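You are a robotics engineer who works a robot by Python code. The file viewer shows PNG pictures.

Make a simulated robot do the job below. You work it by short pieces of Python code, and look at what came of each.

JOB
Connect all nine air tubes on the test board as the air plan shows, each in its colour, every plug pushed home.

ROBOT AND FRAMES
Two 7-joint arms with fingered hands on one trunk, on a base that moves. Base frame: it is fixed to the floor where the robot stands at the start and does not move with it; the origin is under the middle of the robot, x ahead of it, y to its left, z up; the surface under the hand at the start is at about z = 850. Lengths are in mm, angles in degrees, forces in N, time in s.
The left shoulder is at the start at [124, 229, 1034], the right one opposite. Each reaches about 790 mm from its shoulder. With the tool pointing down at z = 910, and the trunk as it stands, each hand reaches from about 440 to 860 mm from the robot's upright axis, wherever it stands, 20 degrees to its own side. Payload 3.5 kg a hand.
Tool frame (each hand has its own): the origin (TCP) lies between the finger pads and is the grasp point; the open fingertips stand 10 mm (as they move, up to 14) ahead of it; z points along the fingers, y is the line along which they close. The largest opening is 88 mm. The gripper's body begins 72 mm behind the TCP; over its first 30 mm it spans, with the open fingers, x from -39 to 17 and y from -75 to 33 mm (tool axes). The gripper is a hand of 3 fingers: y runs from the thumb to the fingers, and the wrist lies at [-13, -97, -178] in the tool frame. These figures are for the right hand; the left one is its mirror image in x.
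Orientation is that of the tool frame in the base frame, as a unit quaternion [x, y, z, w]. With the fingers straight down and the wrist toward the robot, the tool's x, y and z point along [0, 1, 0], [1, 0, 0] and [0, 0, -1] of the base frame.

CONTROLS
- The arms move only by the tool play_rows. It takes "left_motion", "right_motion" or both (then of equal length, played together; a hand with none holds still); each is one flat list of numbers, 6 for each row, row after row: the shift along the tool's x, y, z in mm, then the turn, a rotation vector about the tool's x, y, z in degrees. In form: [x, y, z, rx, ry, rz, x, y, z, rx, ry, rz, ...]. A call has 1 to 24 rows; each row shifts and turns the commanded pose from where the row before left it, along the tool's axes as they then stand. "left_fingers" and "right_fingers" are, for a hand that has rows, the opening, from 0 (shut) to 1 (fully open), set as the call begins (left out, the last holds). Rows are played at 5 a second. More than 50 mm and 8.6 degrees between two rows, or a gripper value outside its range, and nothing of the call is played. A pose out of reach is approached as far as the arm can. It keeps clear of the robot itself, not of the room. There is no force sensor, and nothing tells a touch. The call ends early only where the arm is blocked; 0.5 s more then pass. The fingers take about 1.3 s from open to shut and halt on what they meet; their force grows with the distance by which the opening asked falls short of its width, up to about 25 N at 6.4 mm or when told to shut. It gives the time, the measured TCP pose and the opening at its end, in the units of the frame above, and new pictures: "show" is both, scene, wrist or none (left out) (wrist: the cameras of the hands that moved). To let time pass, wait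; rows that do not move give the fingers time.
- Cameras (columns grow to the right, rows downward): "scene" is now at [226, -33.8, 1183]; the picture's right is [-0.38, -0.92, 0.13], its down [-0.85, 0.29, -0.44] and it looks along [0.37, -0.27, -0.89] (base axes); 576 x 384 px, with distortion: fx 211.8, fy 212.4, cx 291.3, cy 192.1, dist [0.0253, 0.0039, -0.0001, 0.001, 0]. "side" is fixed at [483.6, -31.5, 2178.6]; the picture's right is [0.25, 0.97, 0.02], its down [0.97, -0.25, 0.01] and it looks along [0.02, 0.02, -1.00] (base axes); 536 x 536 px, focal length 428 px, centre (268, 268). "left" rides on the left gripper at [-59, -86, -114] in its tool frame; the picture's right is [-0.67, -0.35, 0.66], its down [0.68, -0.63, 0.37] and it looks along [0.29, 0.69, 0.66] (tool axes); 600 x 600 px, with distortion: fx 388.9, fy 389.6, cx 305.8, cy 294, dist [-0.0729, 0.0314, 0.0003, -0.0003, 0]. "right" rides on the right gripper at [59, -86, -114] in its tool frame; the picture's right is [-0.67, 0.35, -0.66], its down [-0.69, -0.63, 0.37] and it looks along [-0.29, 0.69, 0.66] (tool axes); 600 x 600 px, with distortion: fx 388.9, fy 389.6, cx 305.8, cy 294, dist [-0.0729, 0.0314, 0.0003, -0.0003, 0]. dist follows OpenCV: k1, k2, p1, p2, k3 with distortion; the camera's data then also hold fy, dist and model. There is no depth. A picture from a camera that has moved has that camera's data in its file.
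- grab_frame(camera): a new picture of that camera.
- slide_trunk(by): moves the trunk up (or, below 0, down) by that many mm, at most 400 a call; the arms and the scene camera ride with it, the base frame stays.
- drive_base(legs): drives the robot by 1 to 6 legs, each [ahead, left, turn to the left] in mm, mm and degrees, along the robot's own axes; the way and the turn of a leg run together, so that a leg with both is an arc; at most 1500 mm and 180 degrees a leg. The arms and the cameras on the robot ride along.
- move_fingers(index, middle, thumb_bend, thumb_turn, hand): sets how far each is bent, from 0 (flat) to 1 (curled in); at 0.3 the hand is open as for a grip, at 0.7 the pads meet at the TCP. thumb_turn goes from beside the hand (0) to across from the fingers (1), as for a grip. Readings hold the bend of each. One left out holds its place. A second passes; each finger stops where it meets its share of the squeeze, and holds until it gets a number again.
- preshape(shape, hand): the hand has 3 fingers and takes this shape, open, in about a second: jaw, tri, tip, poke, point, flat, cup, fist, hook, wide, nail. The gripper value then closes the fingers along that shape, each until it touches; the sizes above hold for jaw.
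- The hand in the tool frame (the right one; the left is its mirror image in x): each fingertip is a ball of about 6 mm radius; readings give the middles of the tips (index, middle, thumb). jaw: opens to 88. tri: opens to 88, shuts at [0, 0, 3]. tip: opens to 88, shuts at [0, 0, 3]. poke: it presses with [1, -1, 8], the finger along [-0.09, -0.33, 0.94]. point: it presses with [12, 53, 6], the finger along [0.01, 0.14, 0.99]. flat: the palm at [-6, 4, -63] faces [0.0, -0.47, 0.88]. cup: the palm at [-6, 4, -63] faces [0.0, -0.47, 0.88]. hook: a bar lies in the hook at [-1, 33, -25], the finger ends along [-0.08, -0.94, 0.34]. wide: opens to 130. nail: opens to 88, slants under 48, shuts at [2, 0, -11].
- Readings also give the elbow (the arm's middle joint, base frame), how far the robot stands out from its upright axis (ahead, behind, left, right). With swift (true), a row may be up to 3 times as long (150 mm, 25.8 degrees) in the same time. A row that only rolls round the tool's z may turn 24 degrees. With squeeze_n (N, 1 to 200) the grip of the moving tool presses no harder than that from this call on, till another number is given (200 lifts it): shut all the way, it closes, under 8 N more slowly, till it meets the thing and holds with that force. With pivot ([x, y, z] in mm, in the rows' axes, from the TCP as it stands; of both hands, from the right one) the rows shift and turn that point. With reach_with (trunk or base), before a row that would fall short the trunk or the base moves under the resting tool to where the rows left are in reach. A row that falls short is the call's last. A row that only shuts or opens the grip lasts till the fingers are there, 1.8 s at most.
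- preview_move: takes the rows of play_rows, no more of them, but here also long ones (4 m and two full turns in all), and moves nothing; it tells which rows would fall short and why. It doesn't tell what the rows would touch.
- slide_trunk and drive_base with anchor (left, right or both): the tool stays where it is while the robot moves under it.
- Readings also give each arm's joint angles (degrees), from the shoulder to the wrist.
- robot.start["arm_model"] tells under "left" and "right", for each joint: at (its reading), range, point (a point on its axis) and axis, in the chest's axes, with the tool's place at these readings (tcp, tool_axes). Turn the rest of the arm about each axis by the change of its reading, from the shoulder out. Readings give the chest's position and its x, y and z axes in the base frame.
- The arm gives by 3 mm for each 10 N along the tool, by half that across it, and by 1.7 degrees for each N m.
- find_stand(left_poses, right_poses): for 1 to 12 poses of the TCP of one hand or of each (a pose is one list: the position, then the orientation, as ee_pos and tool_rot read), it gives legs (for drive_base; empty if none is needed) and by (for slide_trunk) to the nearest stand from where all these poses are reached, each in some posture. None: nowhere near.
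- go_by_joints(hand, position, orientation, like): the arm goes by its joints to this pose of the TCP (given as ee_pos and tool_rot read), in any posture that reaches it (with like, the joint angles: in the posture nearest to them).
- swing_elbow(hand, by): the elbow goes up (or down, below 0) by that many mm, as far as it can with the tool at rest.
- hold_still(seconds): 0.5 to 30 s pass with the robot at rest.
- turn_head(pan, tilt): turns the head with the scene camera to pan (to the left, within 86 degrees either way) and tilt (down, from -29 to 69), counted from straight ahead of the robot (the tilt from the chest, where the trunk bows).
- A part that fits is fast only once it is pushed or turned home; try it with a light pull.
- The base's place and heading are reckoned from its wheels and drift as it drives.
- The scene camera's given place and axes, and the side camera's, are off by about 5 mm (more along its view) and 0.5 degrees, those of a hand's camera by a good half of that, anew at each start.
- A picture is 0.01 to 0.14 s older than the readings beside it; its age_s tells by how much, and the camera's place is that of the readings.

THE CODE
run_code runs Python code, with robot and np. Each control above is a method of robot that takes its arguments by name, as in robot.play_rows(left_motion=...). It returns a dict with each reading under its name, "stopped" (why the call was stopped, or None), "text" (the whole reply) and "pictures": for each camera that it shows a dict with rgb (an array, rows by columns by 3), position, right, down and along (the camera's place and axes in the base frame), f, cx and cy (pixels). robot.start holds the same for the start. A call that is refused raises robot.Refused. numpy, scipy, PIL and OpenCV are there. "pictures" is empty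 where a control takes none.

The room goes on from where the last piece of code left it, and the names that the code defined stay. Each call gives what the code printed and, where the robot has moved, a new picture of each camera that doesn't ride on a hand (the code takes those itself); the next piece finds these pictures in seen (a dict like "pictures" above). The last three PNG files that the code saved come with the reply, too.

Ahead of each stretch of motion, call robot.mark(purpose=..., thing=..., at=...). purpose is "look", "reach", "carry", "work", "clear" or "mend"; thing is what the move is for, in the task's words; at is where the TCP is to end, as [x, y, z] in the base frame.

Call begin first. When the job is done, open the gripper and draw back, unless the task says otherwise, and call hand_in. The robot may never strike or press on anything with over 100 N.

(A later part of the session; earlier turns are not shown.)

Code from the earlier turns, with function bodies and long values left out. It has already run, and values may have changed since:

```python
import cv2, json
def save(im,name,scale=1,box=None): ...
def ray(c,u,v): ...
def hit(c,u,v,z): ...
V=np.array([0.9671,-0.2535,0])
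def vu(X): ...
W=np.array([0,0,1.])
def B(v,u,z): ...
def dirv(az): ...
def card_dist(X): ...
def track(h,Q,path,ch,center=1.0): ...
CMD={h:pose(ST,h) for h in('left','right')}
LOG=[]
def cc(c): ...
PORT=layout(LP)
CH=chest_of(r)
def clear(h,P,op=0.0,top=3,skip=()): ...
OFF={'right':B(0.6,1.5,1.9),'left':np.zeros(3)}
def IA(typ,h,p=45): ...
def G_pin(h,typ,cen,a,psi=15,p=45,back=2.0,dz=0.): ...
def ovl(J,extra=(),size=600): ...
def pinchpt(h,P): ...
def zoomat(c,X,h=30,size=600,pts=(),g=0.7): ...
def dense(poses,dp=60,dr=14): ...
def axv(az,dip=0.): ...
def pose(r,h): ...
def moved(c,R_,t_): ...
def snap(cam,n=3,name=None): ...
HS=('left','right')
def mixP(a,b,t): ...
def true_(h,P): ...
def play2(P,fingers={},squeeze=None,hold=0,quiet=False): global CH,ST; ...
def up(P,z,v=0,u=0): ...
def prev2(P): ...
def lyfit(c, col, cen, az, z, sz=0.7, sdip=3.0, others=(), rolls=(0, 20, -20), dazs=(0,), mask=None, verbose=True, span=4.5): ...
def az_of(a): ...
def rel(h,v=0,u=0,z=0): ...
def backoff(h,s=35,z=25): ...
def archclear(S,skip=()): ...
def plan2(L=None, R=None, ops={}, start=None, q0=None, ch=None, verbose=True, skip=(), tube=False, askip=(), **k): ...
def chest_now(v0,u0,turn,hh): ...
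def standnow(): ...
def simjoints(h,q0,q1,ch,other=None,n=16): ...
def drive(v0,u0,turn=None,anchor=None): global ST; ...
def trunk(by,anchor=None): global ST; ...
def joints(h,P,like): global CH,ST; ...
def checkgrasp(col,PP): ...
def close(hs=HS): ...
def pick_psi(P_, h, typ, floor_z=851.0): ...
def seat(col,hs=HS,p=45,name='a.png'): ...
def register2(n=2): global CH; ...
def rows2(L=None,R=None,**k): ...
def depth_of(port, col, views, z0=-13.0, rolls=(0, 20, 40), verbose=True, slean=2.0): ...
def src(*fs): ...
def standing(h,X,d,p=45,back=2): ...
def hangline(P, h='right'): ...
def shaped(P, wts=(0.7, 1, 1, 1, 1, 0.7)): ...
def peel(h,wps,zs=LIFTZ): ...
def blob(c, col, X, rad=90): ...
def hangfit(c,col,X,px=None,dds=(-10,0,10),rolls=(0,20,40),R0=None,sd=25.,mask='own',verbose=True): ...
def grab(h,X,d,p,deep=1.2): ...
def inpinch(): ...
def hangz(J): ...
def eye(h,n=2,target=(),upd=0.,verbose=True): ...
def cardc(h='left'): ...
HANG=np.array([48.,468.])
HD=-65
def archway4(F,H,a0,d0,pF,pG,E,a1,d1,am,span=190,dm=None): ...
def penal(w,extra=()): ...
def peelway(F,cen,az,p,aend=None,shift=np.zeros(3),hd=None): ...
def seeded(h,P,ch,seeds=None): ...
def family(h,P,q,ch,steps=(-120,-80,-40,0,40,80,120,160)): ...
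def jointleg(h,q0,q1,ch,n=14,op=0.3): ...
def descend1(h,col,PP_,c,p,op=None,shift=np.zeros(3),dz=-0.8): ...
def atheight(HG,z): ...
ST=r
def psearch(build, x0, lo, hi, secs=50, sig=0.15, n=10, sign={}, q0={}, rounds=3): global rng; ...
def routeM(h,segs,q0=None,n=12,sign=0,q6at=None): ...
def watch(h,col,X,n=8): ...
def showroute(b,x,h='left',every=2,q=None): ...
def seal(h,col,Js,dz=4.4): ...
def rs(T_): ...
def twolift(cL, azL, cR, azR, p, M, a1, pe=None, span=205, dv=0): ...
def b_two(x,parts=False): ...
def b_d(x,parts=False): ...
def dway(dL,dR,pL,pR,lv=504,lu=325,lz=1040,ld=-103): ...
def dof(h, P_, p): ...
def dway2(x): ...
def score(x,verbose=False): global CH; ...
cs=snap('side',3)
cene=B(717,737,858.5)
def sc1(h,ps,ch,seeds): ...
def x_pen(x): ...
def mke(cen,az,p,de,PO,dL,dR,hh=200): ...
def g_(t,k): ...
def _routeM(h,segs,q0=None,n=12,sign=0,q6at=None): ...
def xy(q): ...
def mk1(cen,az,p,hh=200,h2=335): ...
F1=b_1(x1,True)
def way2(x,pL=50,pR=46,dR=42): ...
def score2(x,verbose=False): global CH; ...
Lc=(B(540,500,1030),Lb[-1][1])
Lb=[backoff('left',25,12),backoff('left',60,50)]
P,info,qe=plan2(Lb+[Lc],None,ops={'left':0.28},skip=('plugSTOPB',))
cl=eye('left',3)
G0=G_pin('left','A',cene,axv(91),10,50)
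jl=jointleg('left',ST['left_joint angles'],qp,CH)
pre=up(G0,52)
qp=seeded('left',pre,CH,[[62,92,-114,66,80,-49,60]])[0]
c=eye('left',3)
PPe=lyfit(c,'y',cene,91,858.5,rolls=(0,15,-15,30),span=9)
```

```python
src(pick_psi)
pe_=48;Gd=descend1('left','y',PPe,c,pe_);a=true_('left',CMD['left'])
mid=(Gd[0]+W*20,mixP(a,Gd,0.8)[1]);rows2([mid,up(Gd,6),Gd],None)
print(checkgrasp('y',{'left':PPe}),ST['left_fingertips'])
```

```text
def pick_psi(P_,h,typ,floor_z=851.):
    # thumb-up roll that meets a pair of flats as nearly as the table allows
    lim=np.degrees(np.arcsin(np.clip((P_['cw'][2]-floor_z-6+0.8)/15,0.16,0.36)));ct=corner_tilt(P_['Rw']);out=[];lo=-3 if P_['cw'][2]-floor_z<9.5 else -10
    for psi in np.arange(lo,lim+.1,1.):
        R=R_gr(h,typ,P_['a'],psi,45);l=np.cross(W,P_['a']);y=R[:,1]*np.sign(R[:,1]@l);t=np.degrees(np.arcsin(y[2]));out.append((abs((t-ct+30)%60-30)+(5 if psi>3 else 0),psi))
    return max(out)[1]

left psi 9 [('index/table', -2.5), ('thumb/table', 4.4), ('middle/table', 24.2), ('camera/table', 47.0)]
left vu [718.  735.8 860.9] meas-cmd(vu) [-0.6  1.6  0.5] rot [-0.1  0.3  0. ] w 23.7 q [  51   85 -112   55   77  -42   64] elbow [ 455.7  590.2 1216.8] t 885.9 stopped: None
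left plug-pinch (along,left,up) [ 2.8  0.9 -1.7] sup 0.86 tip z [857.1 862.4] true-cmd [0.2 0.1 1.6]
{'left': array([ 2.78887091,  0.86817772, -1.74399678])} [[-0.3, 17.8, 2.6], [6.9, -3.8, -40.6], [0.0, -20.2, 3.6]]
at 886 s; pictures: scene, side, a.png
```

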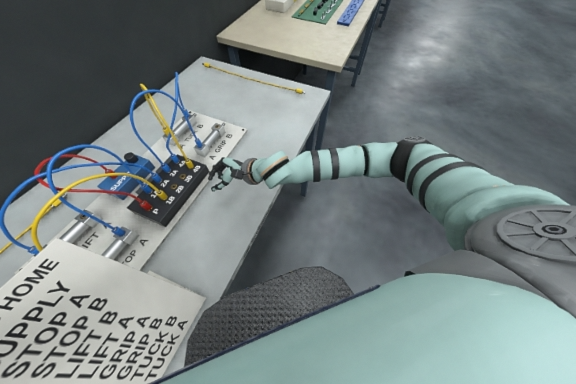

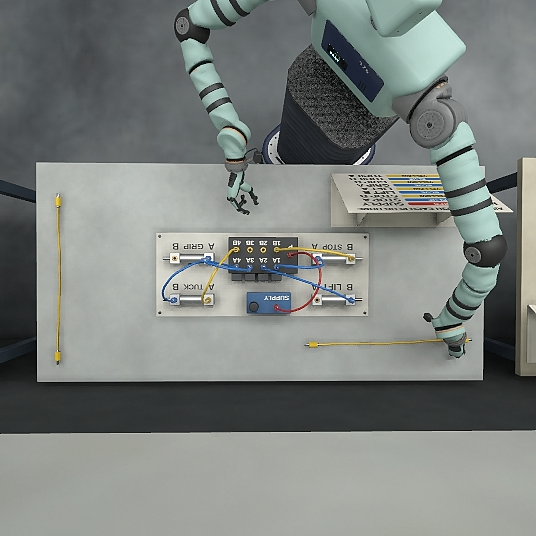

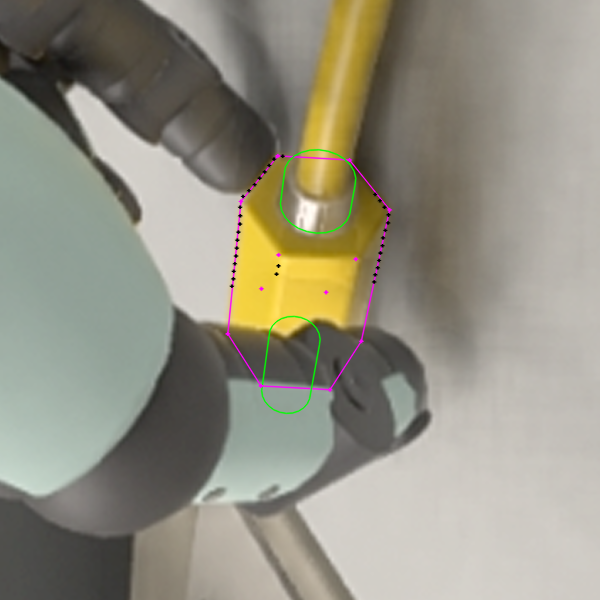

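```python
PT={'right':'2B','left':'LIFTA'}
ok=close(('left',))
if ok:
    robot.mark(purpose='carry',thing='yellow tube for 2B and LIFT A',at=[float(x) for x in F1['top'][0]])
    cenE=PPe['cw'].copy();pw=peelway('left',cenE,92,pe_,81,B(0,-147,0),-50)
    Pk=peel('left',pw,[8,26,52,85]);
    if prev2(Pk): play2(Pk,fingers={'left':0},squeeze=15)
    print(ST['left_fingertips']);Is=seat('y',('left',),pe_);inpinch()
```

```text
left tips [[-0.1, 11.2, 3.6], [0.1, -10.4, 1.5]] apart 21.7 w 11.6
every row is in reach
left vu [718.1 697.7 945.3] meas-cmd(vu) [-0.3 -0.4  0.2] rot [0.  0.1 0.2] w 12.8 q [  62   93 -109   75   66  -70   80] elbow [ 450.3  605.6 1263.2] t 888.8 stopped: None
[[-0.9, 11.9, 2.9], [6.7, -1.9, -49.8], [-0.1, -9.4, 1.9]]
left pads off their flats (deg) [-10.  -1.] along [-2.2 -0.9] pitch 52 sup 0.84
left centre-pinch in tool [ 0.6 -0.2  1. ] along 1.1 yaw -3.4
at 889 s; pictures: scene, side, a.png
```

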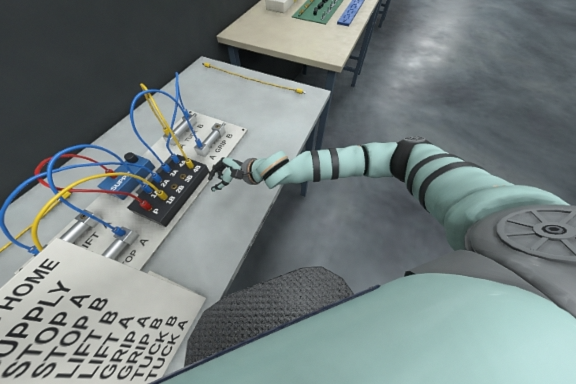

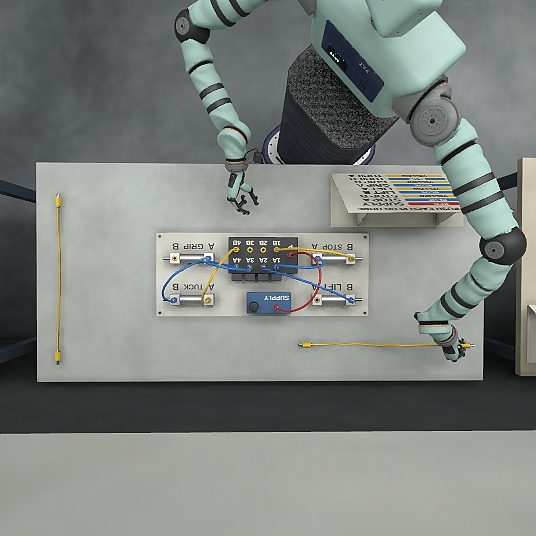

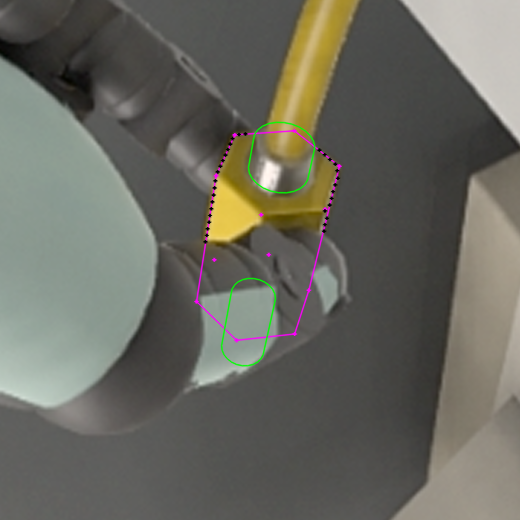

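```python
trunk(134);print(standnow(),vu(pose(ST,'left')[0]),vu(pose(ST,'right')[0]),ST['left_joint angles'],ST['left_fingertips'])
Is=seat('y',('left',),54);inpinch()
```

```text
[-428.0, 27.0] [47.2, 394.3, 1353.8] the arm was blocked (the scanner: something stands in the trunk's way); the commanded pose is now the measured one | time_s: 892.3
(np.float64(-45.3), np.float64(372.4), np.float64(-47.67685427046079), 323.0) [ 718.7  698.3 1065.4] [ 315.4   76.2 1061.5] [36.9, 89.4, -75.7, 70.0, 62.6, -77.7, 73.4] [[-0.9, 11.9, 2.9], [6.7, -1.9, -49.8], [-0.3, -10.9, 2.8]]
left pads off their flats (deg) [-12.  -5.] along [-2.8 -1.9] pitch 59 sup 0.90
left centre-pinch in tool [1.4 0.1 1.8] along 2.2 yaw -1.2
at 893 s; pictures: scene, side, a.png
```

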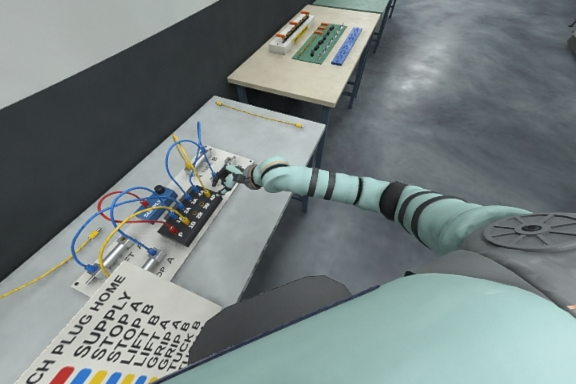

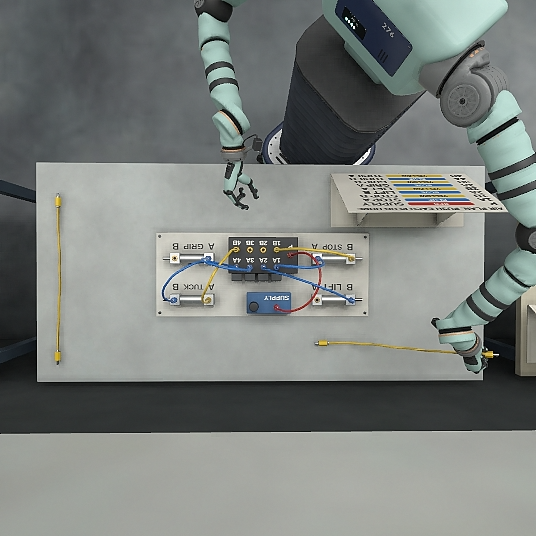

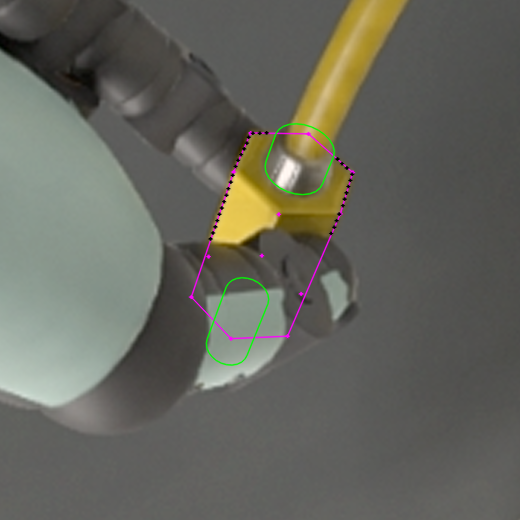

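```python
print(LOG[-1][:1800])
cs2=snap('side',3)
a=cv2.resize(np.array(cs['rgb'])[60:260,230:536],None,fx=2.5,fy=2.5,interpolation=cv2.INTER_CUBIC);b=cv2.resize(np.array(cs2['rgb'])[60:260,230:536],None,fx=2.5,fy=2.5,interpolation=cv2.INTER_CUBIC)
save(np.vstack([a,b]),'a.png')
```

```text
time_s: 892.3
left_ee_pos: [883.5, 452.5, 1065.4]
left_tool_rot: [0.716, 0.535, 0.34, -0.291]
left_grip_width: 11.8
left_shape: tip
left_bend: [0.64, 1.0, 0.65, 1.0]
left_fingertips: [[-0.9, 11.9, 2.9], [6.7, -1.9, -49.8], [-0.3, -10.9, 2.8]]
left_joint angles: [36.9, 89.4, -75.7, 70.0, 62.6, -77.7, 73.4]
left_elbow: [578.9, 501.4, 1354.0]
right_ee_pos: [313.1, -21.5, 1061.5]
right_tool_rot: [0.861, 0.228, 0.439, -0.116]
right_grip_width: 23.6
right_shape: tip
right_bend: [0.58, 0.93, 0.6, 1.0]
right_fingertips: [[0.5, 17.9, 2.8], [-7.7, -2.8, -40.3], [0.3, -18.3, 3.0]]
right_joint angles: [36.9, 26.7, -52.3, 97.1, 42.3, -40.4, 92.2]
right_elbow: [-156.1, 31.1, 1145.7]
trunk travel left (down, up): [-428.0, 27.0]
robot x, y, heading: [56.9, 368.8, -65.0]
stands out: [503.0, 261.0, 804.0, 402.0]
chest position: [47.2, 394.3, 1353.8]
chest axes: [[0.4214, -0.9068, -0.0042], [0.9068, 0.4215, -0.0017], [0.0033, -0.0031, 1.0]]
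head pan, tilt: [-20.0, 55.0]
stopped: the arm was blocked (the scanner: something stands in the trunk's way); the commanded pose is now the measured one
at 893 s; pictures: a.png
```

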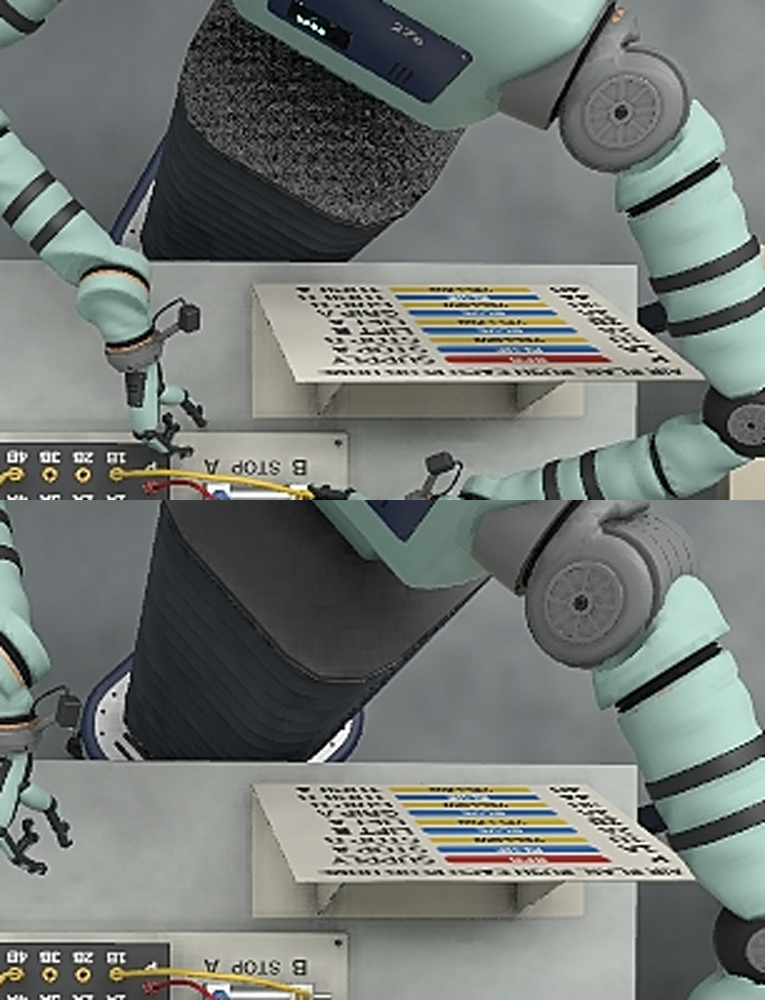

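```python
for t in LOG[-6:]: print(g_(t,'time_s'),g_(t,'robot x, y, heading'),g_(t,'chest position'),g_(t,'chest axes')[2],g_(t,r'trunk travel left \(down, up\)'))
import collections
print(sorted(set((g_(t,r'trunk travel left \(down, up\)')[1],tuple(np.round(g_(t,'chest axes')[2],3))) for t in LOG if g_(t,'chest axes') and g_(t,r'trunk travel left \(down, up\)')[1]<130)))
print([ (g_(t,'time_s'),t.split('stopped:')[-1][:120]) for t in LOG if 'scanner' in t])
```

```text
882.1 [56.9, 368.8, -65.0] [54.4, 377.6, 1231.2] [0.0274, -0.0563, 0.998] [-305.0, 149.0]
884.7 [56.9, 368.8, -65.0] [54.3, 378.5, 1228.2] [0.0283, -0.0569, 0.998] [-305.0, 149.0]
885.9 [56.9, 368.8, -65.0] [53.1, 377.8, 1229.0] [0.0274, -0.0572, 0.998] [-305.0, 149.0]
887.4 [56.9, 368.8, -65.0] [53.4, 378.1, 1229.0] [0.0278, -0.0569, 0.998] [-305.0, 149.0]
888.8 [56.9, 368.8, -65.0] [55.4, 377.5, 1229.3] [0.0283, -0.0569, 0.998] [-305.0, 149.0]
892.3 [56.9, 368.8, -65.0] [47.2, 394.3, 1353.8] [0.0033, -0.0031, 1.0] [-428.0, 27.0]
[(27.0, (np.float64(0.003), np.float64(-0.003), np.float64(1.0))), (98.0, (np.float64(0.025), np.float64(-0.01), np.float64(1.0))), (98.0, (np.float64(0.027), np.float64(-0.012), np.float64(1.0))), (98.0, (np.float64(0.027), np.float64(-0.011), np.float64(1.0))), (98.0, (np.float64(0.028), np.float64(-0.01), np.float64(1.0))), (98.0, (np.float64(0.029), np.float64(-0.01), np.float64(1.0))), (98.0, (np.float64(0.032), np.float64(-0.011), np.float64(0.999))), (99.0, (np.float64(0.026), np.float64(-0.009), np.float64(1.0))), (99.0, (np.float64(0.028), np.float64(-0.01), np.float64(1.0))), (99.0, (np.float64(0.028), np.float64(-0.009), np.float64(1.0))), (100.0, (np.float64(0.03), np.float64(0.007), np.float64(1.0)))]
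[(892.3, " the arm was blocked (the scanner: something stands in the trunk's way); the commanded pose is now the measured one")]
at 893 s; pictures: none, as the robot has not moved
```

```python
S2=standnow();Pn={h:true_(h,CMD[h]) for h in HS};qn={h:np.array(ST[h+'_joint angles']) for h in HS}
print(vu(chest_now(*S2)[0]),vu(CH[0]))
def mk1b(cen,az,p,pe=50):
    def b(x,parts=False):
        hv,hu,hz,a0,am,su,ae,ev_,eu,a1,dd,v1,u1,z1,a_1,d_1,v2,u2,a_2,d_2=x;H=B(hv,hu,hz);E=B(ev_,eu,1190);d1=a1+dd
        w=archway4('left',H,a0,a0,(p+5,pe),46,E,a1,d1,am,span=200,dm=am+dd/2);gr=standing('right',H,a0,46);pre=(gr[0]-dirv(a0)*75+W*5,gr[1])
        top=G_pin('left','A',H+dirv(a0)*HANG[0]+W*HANG[1],axv(a0,HD),0,p+3,2,0);pw=peelway('left',cen,az,p,ae,B(0,su,0),-52)[3:]
        m1=G_pin('left','A',B(v1,u1,z1),axv(a_1,d_1),0,p+1,2,0);m2=G_pin('left','A',B(v2,u2,hz+HANG[1]),axv(a_2,d_2),0,p+2,2,0)
        col=np.array([H+W*z for z in range(-30,260,20)]);pp=dense([pw[-1],m1,m2,top],60,30);hg=np.array([pinchpt('left',p_)-dirv(az_of(p_[1]@IA('A','left',p+1)['a']))*60-W*z for p_ in pp for z in(500,440)])
        pen=penal({'left':w['left'],'right':[pre,gr]+w['right']},[archclear((col,np.full(len(col),8.)))[0]/2,(card_dist(col).min()-8)/2,clear('right',gr,0.3,1)[0][1]/2,archclear((hg,np.full(len(hg),8.)))[0]/1.2,card_dist(hg).min()/3,(870-(hg@V).max())/2.5])
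        L_=np.linalg.norm(m1[0]-pw[-1][0])+np.linalg.norm(m2[0]-m1[0])+np.linalg.norm(top[0]-m2[0])
        pen=min(pen,32)-0.25*max(0,(d_1+d_2)/2+55)-0.3*max(0,abs(dd+0)-10)-0.02*max(0,L_-680)
        if parts: return dict(S2=S2,H=H,pw=pw,top=top,pre=pre,gr=gr,w=w,a0=a0,d0=a0,E=E,a1=a1,d1=d1,am=am,m1=m1,m2=m2)
        return {'left':[(S2,[Pn['left']]+pw+[m1,m2,top]+w['left'])],'right':[(S2,[Pn['right'],pre,gr]+w['right'])]},pen
    return b
b_1=mk1b(cenE,92,59)
x0=[482,109,1179,36,52,-110,81,407,7,70,-5,715,620,1535,81,-52,645,446,35,-54]
lo=[410,40,1175,10,20,-150,60,360,-20,66,-15,620,480,1480,40,-65,500,250,20,-68]
hi=[600,260,1205,70,80,0,110,520,200,74,15,780,740,1640,100,-48,720,480,90,-50]
b1_=psearch(b_1,x0,lo,hi,45,0.1,q0=qn);showroute(b_1,b1_[2],'left',2,q=qn['left'])
```

```text
[ -60.7  396.1 1356. ] [ -62.2  393.9 1353.8]
1 tries; score 25 [444, 78, 1184, 37, 49, -105, 97, 403, -11, 69, -6, 735, 557, 1484, 89, -53, 719, 473, 25, -51] pen 29 (mg,ez,card,self,err,q2,q6,arch)
   left [24, 211, 93, 94, 30, 65, 20, 134, 42, 21] [37, 89, -76, 70, 63, -78, 73] -> [41, 83, -51, 120, 47, -39, 129]
   right [31, 112, 156, 89, 30, 23, 84, 180, 58, 139] [37, 27, -52, 97, 42, -40, 92] -> [66, 19, -40, 58, 98, -60, 44]
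   [ 719.  698. 1065.] [ 37  88 -75  69  62 -78  74] ez 1350 card 184
   [ 718.  659. 1153.] [  45   88  -74   76   64 -106   75] ez 1364 card 199
   [ 718.  636. 1251.] [  53   89  -72   78   68 -124   72] ez 1386 card 215
   [ 718.  629. 1357.] [  64   91  -69   76   69 -134   62] ez 1413 card 232
   [ 729.  579. 1441.] [  76   87  -67   71   62 -134   47] ez 1432 card 243
   [ 731.  537. 1517.] [  86   89  -65   77   58 -122   29] ez 1459 card 257
   [ 723.  504. 1584.] [  93   97  -60   86   61 -100    5] ez 1479 card 267
   [ 715.  471. 1651.] [ 99  98 -54  80  76 -81 -25] ez 1492 card 273
   [ 656.  379. 1651.] [103  88 -56  91  70 -99  -4] ez 1502 card 275
   [ 598.  288. 1650.] [ 108   73  -60   92   70 -118   12] ez 1519 card 279
   [ 539.  196. 1650.] [ 113   55  -66   83   70 -131   23] ez 1536 card 284
   [ 480.  104. 1650.] [ 118   35  -73   63   67 -132   26] ez 1546 card 287
   [ 543.  154. 1622.] [ 116   43  -67   60   77 -133   33] ez 1543 card 286
   [ 589.  207. 1555.] [ 110   55  -63   65   94 -133   49] ez 1525 card 281
   [ 594.  238. 1458.] [  99   70  -62   80  108 -122   66] ez 1489 card 269
   [ 575.  244. 1384.] [  88   81  -60   93  109 -104   76] ez 1460 card 256
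   [ 542.  232. 1301.] [ 71  89 -57 107 100 -75  85] ez 1430 card 241
   [ 498.  197. 1224.] [ 53  89 -56 118  70 -45 110] ez 1391 card 218
at 893 s; pictures: none, as the robot has not moved
```

```python
x1=b1_[2].copy()
for y in ([444,78,1184,37,49,-105,90,403,-11,69,-6,722,570,1490,78,-53,700,450,40,-52],[444,78,1184,37,49,-105,88,403,-11,69,-6,722,580,1500,70,-53,705,465,32,-52]):
    w_,pen=b_1(y);r_=routeM('left',w_['left'],qn['left']);print(r_['det'],r_['Q'],round(pen))
x1=np.array(y,float);F1=b_1(x1,True)
z0=pinchpt('left',Pn['left'])[2]-cenE[2];zs=[z-z0 for z in [218,245,278,310,337,360,380,398,413,426,437,446,454,461,467,473,480,490,499]]
Pk=peel('left',F1['pw'],zs);T=track('left',qn['left'],Pk['left'][1:],CH);print(T['Q'].round(),T['mg'],T['err'])
if prev2(Pk):
    play2(Pk);print(ST['left_fingertips']);Is=seat('y',('left',),60);inpinch()
```

```text
[24, 203, 93, 97, 30, 64, 16, 134, 45, 14] [36, 81, -44, 120, 50, -42, 126] 30
[24, 201, 93, 97, 30, 63, 16, 134, 46, 13] [35, 80, -43, 120, 50, -43, 125] 28
[[  60.   98.  -67.   86.   63. -124.   56.]] [40.09799993] [9.70502877e-13]
every row is in reach
left vu [ 717.6  627.7 1360.4] meas-cmd(vu) [-0.4 -1.7  2.2] rot [ 0.4  0.1 -0.1] w 12.1 q [  58   98  -64   86   64 -125   56] elbow [ 430.2  634.7 1423.8] t 897.0 stopped: None
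[[-0.9, 11.9, 2.9], [6.7, -1.9, -49.8], [-0.2, -11.4, 2.6]]
left pads off their flats (deg) [ -9. -15.] along [-1.5 -3.1] pitch 65 sup 0.85
left centre-pinch in tool [2.2 0.3 0.4] along 2.2 yaw 5.2
at 898 s; pictures: scene, side, a.png
```

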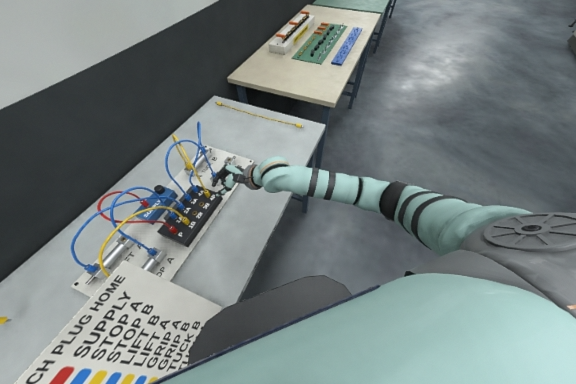

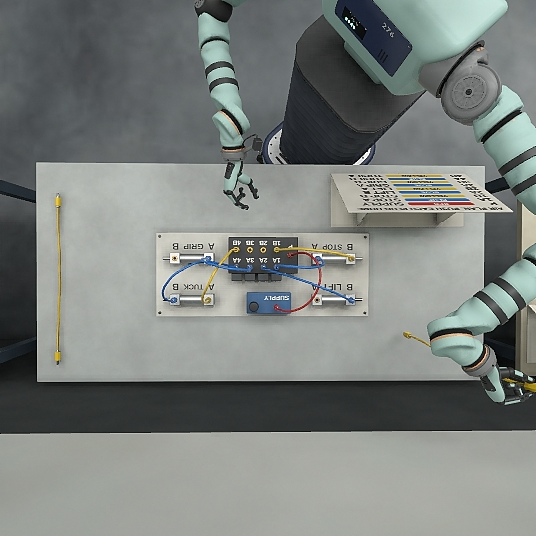

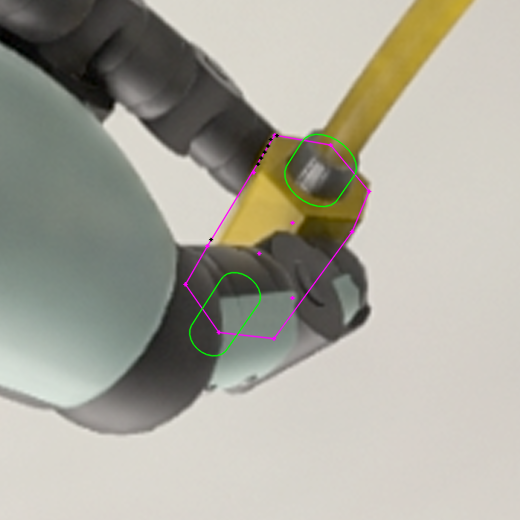

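```python
Pn={h:true_(h,CMD[h]) for h in HS};qn={h:np.array(ST[h+'_joint angles']) for h in HS}
family('left',Pn['left'],qn['left'],CH,(-20,0,20,40))
b_1=mk1b(cenE,92,63);x1=np.array([444,78,1184,37,49,-105,90,403,-11,69,-6,725,570,1490,80,-56,705,460,40,-57.]);F1=b_1(x1,True)
Rw=[mixP(Pn['right'],F1['pre'],0.3),mixP(Pn['right'],F1['pre'],0.6),F1['pre']]
P,info,qe=plan2([F1['m1'],F1['m2'],F1['top']],Rw,ops={'right':0.3});Ps=shaped(P)
T=track('left',qn['left'],Ps['left'][1:],CH);print(len(Ps['left']),T['Q'].round(),T['mg'],T['hist'][:,0,5].min());print(hangline(Ps,'left'))
for cen_ in(0.3,1,2.5):
    T2=track('left',T['Q'][0],dense([F1['top']]+F1['w']['left']),CH,cen_);print(cen_,T2['Q'].round(),T2['mg'].round(),xy(T2['Q'][0]))
print(vu(F1['pre'][0]),prev2(Ps))
```

```text
-20 [  44   96  -46   85   60 -126   53] elbow z 1402 card 224
    0 [  58   98  -64   86   64 -125   56] elbow z 1422 card 237
    20 [  78   99  -89   86   66 -122   59] elbow z 1441 card 249
    40 [  98   98 -113   86   68 -119   61] elbow z 1460 card 261
   left {'err': 0.0, 'mg': 26, 'ez': 1425, 'card': 239, 'self': 131, 'clear': ('camera/plugLIFTB', 388.8, 1), 'q': [118, 34, -69, 60, 67, -134, 26], 'arch': (307, '2A-LIFTB', 1), 'archend': 393}
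   right {'err': 0.0, 'mg': 40, 'ez': 1149, 'card': 232, 'self': 126, 'clear': ('index/plug4B', 160.9, 1), 'q': [54, 17, -39, 91, 51, -73, 103], 'arch': (107, '4B-TUCKA', 7), 'archend': 112}
   {'gap': (215, 20), 'rows': 20}
26 [[ 119.   34.  -71.   60.   69. -133.   27.]] [25.80703809] -138.19296190656283
[([714, 535, 881], 196, 600), ([714, 531, 889], 193, 596), ([713, 524, 904], 187, 590), ([711, 514, 925], 177, 581), ([708, 500, 952], 166, 567), ([702, 483, 984], 154, 550), ([693, 466, 1018], 144, 530), ([681, 449, 1051], 137, 509), ([667, 431, 1082], 131, 486), ([651, 412, 1110], 127, 464), ([633, 391, 1132], 123, 439), ([615, 367, 1149], 117, 413), ([595, 340, 1160], 109, 383), ([575, 310, 1166], 101, 351), ([555, 279, 1169], 95, 317), ([534, 247, 1170], 71, 283), ([514, 215, 1170], 55, 250), ([494, 183, 1169], 53, 218), ([474, 151, 1169], 66, 188), ([455, 121, 1168], 86, 162), ([439, 96, 1168], 96, 142), ([427, 77, 1168], 93, 127), ([419, 64, 1167], 93, 118), ([414, 57, 1167], 94, 114), ([413, 55, 1167], 94, 113)]
0.3 [[ 30.  78. -35. 120.  54. -46. 120.]] [24.] [-29, -27]
1 [[ 41.  84. -50. 121.  47. -39. 129.]] [23.] [-27, -21]
2.5 [[ 47.  86. -58. 121.  44. -37. 134.]] [23.] [-26, -18]
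every row is in reach
[ 382.4   31.4 1192.6] True
at 903 s; pictures: scene, side
```

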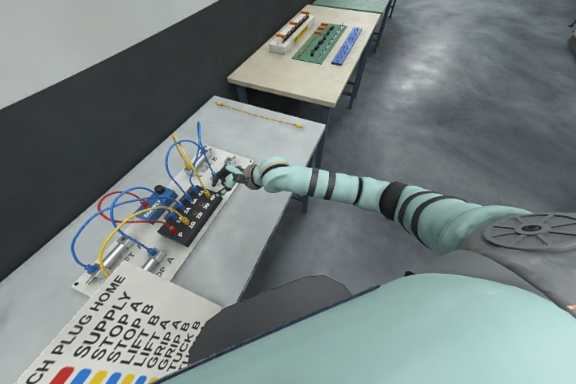

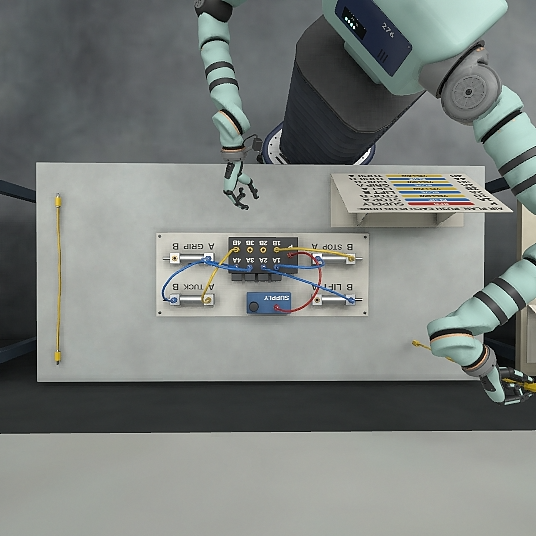

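```python
robot.mark(purpose='carry',thing='yellow tube for 2B and LIFT A',at=[float(x) for x in F1['top'][0]])
play2(Ps,fingers={'right':0.3});print(ST['left_fingertips'])
c=eye('right',1);offR=c['off']-(snap('right',1)['tool'][0]-CMD['right'][0]);print(vu(offR))
o,Q=watch('right','y',F1['H'],8)
save(np.hstack([o[0][0]['rgb'],o[-1][0]['rgb']]),'a.png')
```

```text
left vu [ 478.1  100.9 1651. ] meas-cmd(vu) [-1.5 -3.6 -0. ] rot [0.2 0.3 0.1] w 13.0 q [ 114   32  -60   61   61 -137   24] elbow [ 337.2  300.2 1526.2] t 910.1 stopped: None
right vu [ 379.9   30.7 1192.9] meas-cmd(vu) [-9.3 -0.1 12.4] rot [0.2 0.2 0.1] w 25.5 q [ 57  20 -44  92  52 -71 108] elbow [ -66.5  -28.8 1220.7] t 910.1 stopped: None
[[-1.6, 12.0, 3.2], [6.7, -1.9, -49.8], [-1.4, -11.1, 1.5]]
right fix by 2B 3B true-cmd [-7.7 -1.3 13.1]
[ 1.3 -0.   0.6]
[[456.5, 86.6], [456.5, 86.6], [456.5, 86.6], [456.6, 86.6], [456.6, 86.6], [456.5, 86.6], [456.5, 86.6], [456.6, 86.6]] mean [ 456.5   86.6 1184. ] sd [0. 0. 0.]
at 911 s; pictures: scene, side, a.png
```

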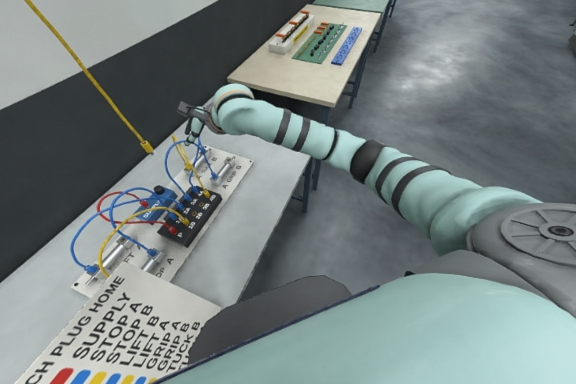

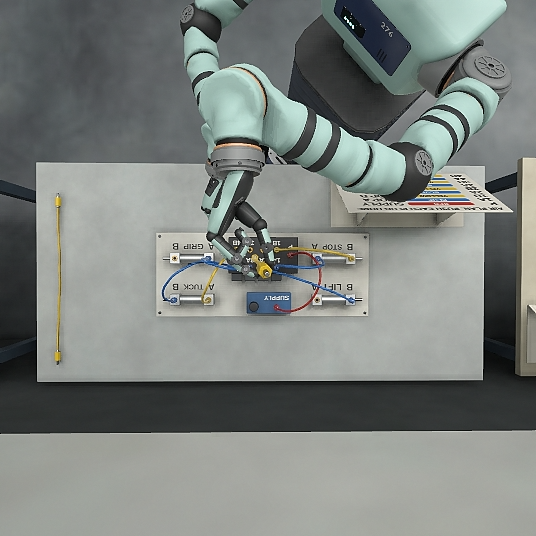

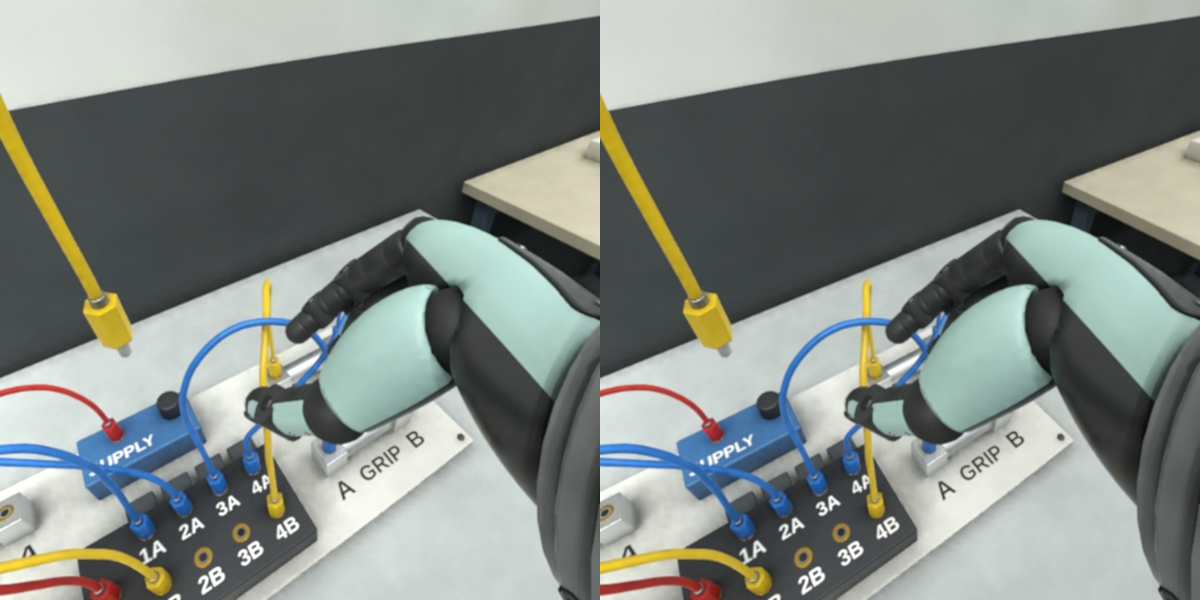

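```python
Is=seat('y',('left',),66,name='b.png');inpinch();JU=Is['left'];zh=hangz(JU);print('model',vu(zh),'dip',np.degrees(np.arcsin(-JU['Rw'][2,2])))
c=eye('right',4);HG=hangfit(c,'y',B(456.5,86.6,1184));Xh=atheight(HG,zh[2]+2);print('at height',vu(Xh))
csn=snap('scene',4);px=blob(csn,'y',Xh,40);o1,r1=ray(cc(csn),*px);o2=np.array(c['position']);r2=HG['cw']-o2
r1=r1/np.linalg.norm(r1);r2=r2/np.linalg.norm(r2);s=np.linalg.lstsq(np.stack([r1,-r2],1),o2-o1,rcond=None)[0];print('with scene',vu(o2+r2*s[1]),'miss',np.linalg.norm(o1+r1*s[0]-o2-r2*s[1]).round(1))
save(ovl(HG,size=600),'a.png')
```

```text
left pads off their flats (deg) [ 3. -1.] along [-0.2 -3.6] pitch 70 sup 0.90
left centre-pinch in tool [ 0.9  0.2 -0.2] along 0.8 yaw 7.4
model [ 439.6   89.7 1179.5] dip -68.13792241691856
right fix by 2B 3B true-cmd [-8.1 -1.9 12.9]
hanging plug [ 462.7   86.3 1181.1] lean [ 1.7 -0.1] corner az 45 sup 0.92 med 0.10 dist 218
at height [ 462.2   86.3 1181.5]
with scene [ 462.5   86.3 1181.2] miss 0.3
at 911 s; pictures: b.png, a.png
```

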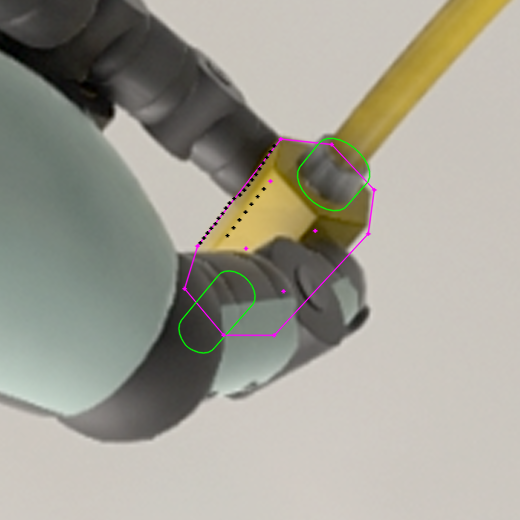

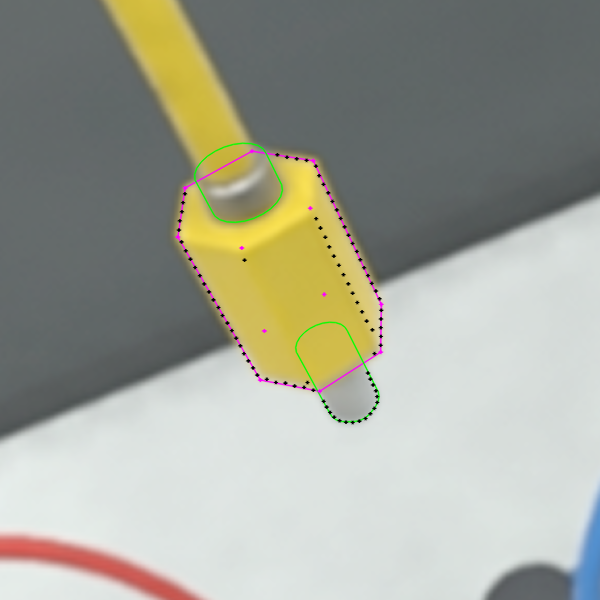

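```python
OFF['right']=c['off'].copy();Xh=HG['cw'].copy();dG=45
gl=standing('right',Xh,dG,46);pren=(gl[0]-dirv(dG)*32+W*6,gl[1])
robot.mark(purpose='reach',thing='hanging plug of the yellow tube',at=[float(x) for x in gl[0]])
P,info,qe=plan2(None,[pren],ops={'right':0.3});print(track('right',qe['right'],[gl],CH)['Q'].round())
a=true_('right',CMD['right']);rows2(None,[mixP(a,pren,t) for t in(0.35,0.75,1)])
c=eye('right',3);HG2=hangfit(c,'y',Xh,R0=HG['Rw'],rolls=(0,),dds=(-4,0,4));print(vu(atheight(HG2,Xh[2])));save(np.hstack([ovl(HG2,size=600),c['rgb']]),'a.png')
```

```text
right {'err': 0.0, 'mg': 35, 'ez': 1233, 'card': 270, 'self': 145, 'clear': ('index/plug4B', 251.8, 2), 'q': [64, 12, -47, 74, 57, -59, 93], 'arch': (82, '3A-GRIPA', 2), 'archend': 82}
   {'gap': (209, 2), 'rows': 2}
[[ 67.   7. -48.  68.  55. -57.  94.]]
right vu [ 438.4   62.9 1191.2] meas-cmd(vu) [-8.6 -1.1 13.5] rot [-0.  -0.   0.3] w 25.5 q [ 64  12 -46  75  57 -61  94] elbow [ -17.    -4.6 1242.5] t 912.4 stopped: None
right fix by 2B 3B LIFTA GRIPB true-cmd [-8.4 -1.4 13.7]
hanging plug [ 465.4   85.3 1180.8] lean [ 0.9 -0.6] corner az 43 sup 0.90 med 0.15 dist 180
[ 465.1   85.3 1181.1]
at 914 s; pictures: scene, side, a.png
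```

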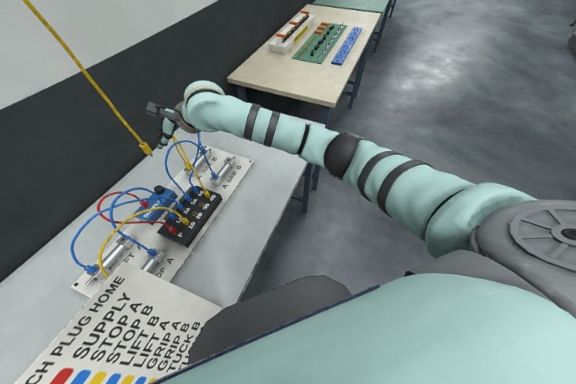

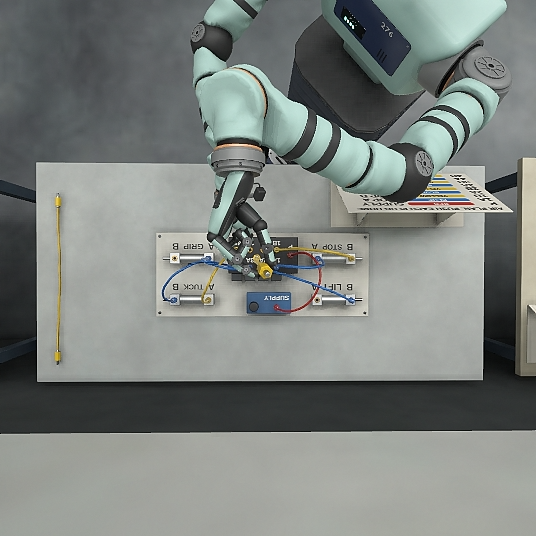

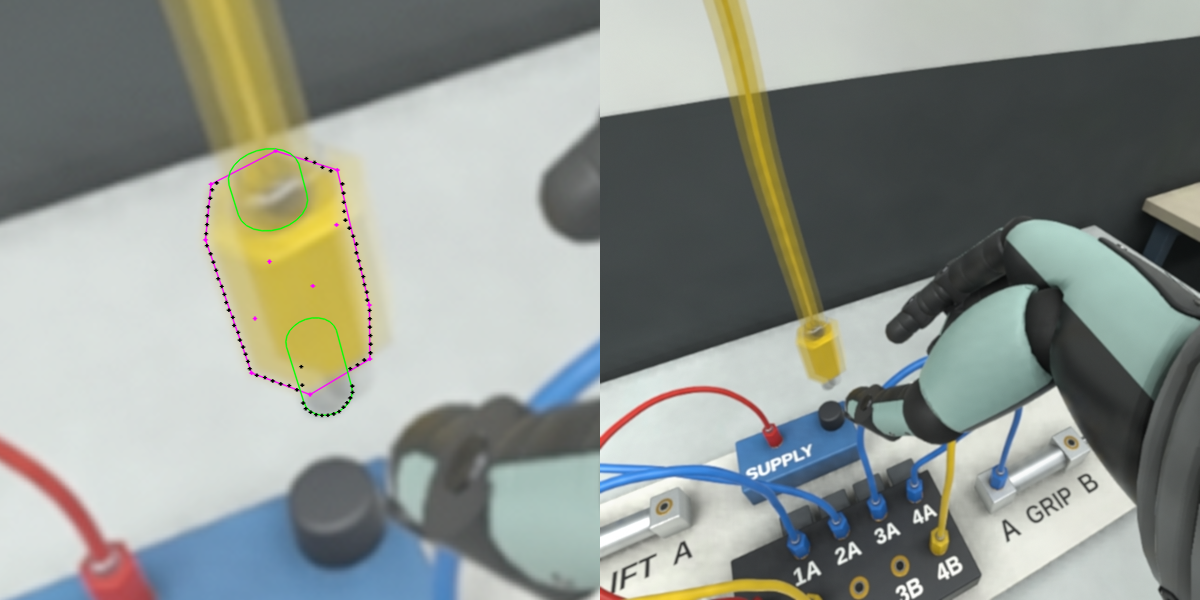

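```python
offR=c['off']-(snap('right',1)['tool'][0]-CMD['right'][0])
o,Q=watch('right','y',HG2['cw'],12)
```

```text
[[461.7, 87.7], [461.9, 87.7], [461.7, 87.7], [461.7, 87.7], [461.9, 87.7], [461.8, 87.7], [461.9, 87.7], [461.9, 87.7], [461.7, 87.7], [462.0, 87.7], [461.7, 87.7], [461.9, 87.7]] mean [ 461.8   87.7 1180.8] sd [0.1 0.  0. ]
at 916 s; pictures: none, as the robot has not moved
```

```python
Z=[]
for s_ in(2.0,0.5,0.7,0.9,0.6):
    robot.hold_still(seconds=s_);c1=moved(snap('right',1),np.eye(3),offR);px=blob(c1,'y',HG2['cw'],70);Z.append(vu(hit(cc(c1),*px,1180.8)))
print(np.round(Z,1))
c=eye('right',1);HG2=hangfit(c,'y',Xh,R0=HG['Rw'],rolls=(0,),dds=(-4,0,4));print(vu(atheight(HG2,1181.2)),'blob',vu(hit(cc(c),*blob(c,'y',HG2['cw'],70),1180.8)));save(ovl(HG2,size=500),'a.png')
```

```text
[[ 462.3   86.9 1180.8]
 [ 462.6   86.8 1180.8]
 [ 462.8   86.8 1180.8]
 [ 462.6   86.8 1180.8]
 [ 462.8   86.8 1180.8]]
right fix by 2B 3B LIFTA GRIPB true-cmd [-8.5 -1.3 13.8]
hanging plug [ 465.9   86.4 1181. ] lean [ 1.1 -0.6] corner az 42 sup 0.92 med 0.09 dist 181
[ 465.7   86.4 1181.2] blob [ 462.7   86.9 1180.8]
at 921 s; pictures: scene, side, a.png
```

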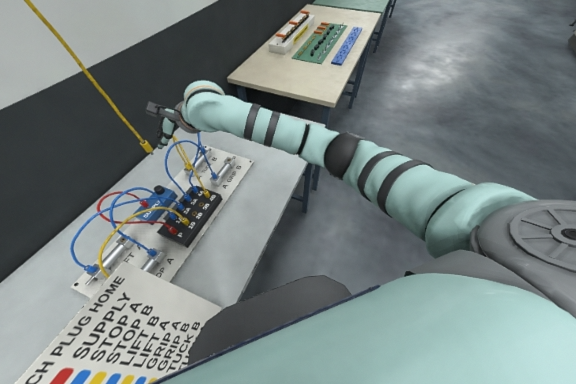

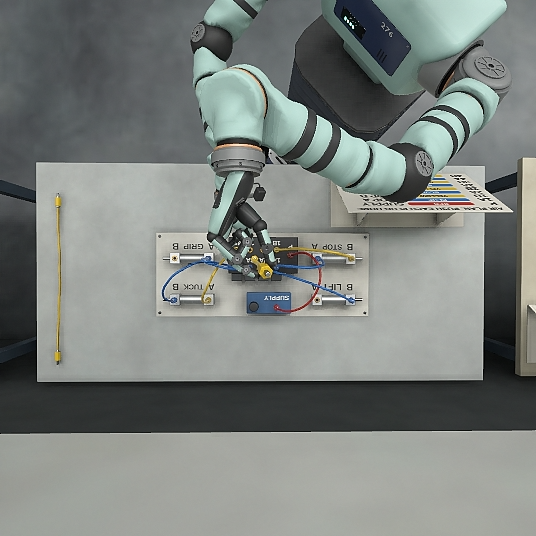

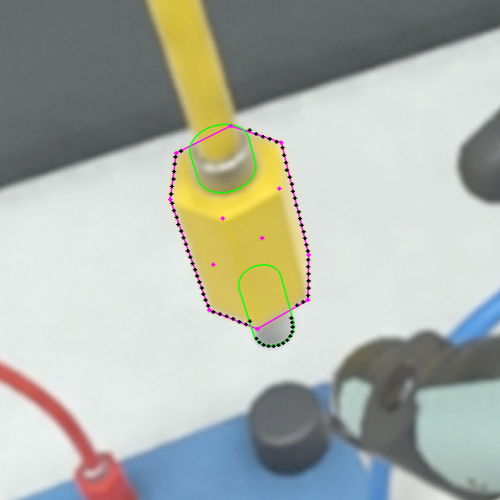

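```python
OFF['right']=c['off'].copy();dG=42.5
ok=grab('right',atheight(HG2,1181.2),dG,46,-0.5);print(ok)
Is=seat('y',('right',),46);inpinch()
```

```text
right vu [ 464.1   84.  1184.5] meas-cmd(vu) [-8.4 -1.8 13.5] rot [-0.1  0.2 -0.2] w 25.5 q [ 66   6 -47  69  50 -59  98] elbow [   7.    19.8 1246.7] t 922.0 stopped: None
   tcp off aim [ 0.  -0.4 -0.3]
right tips [[0.7, 10.0, 3.7], [-0.4, -11.1, 2.5]] apart 21.2 w 9.8
True
right pads off their flats (deg) [ 1. -8.] along [ 0.1 -1.5] pitch 45 sup 0.87
right centre-pinch in tool [-0.2 -0.3  1.4] along 1.0 yaw 4.1
at 924 s; pictures: scene, side, a.png
```

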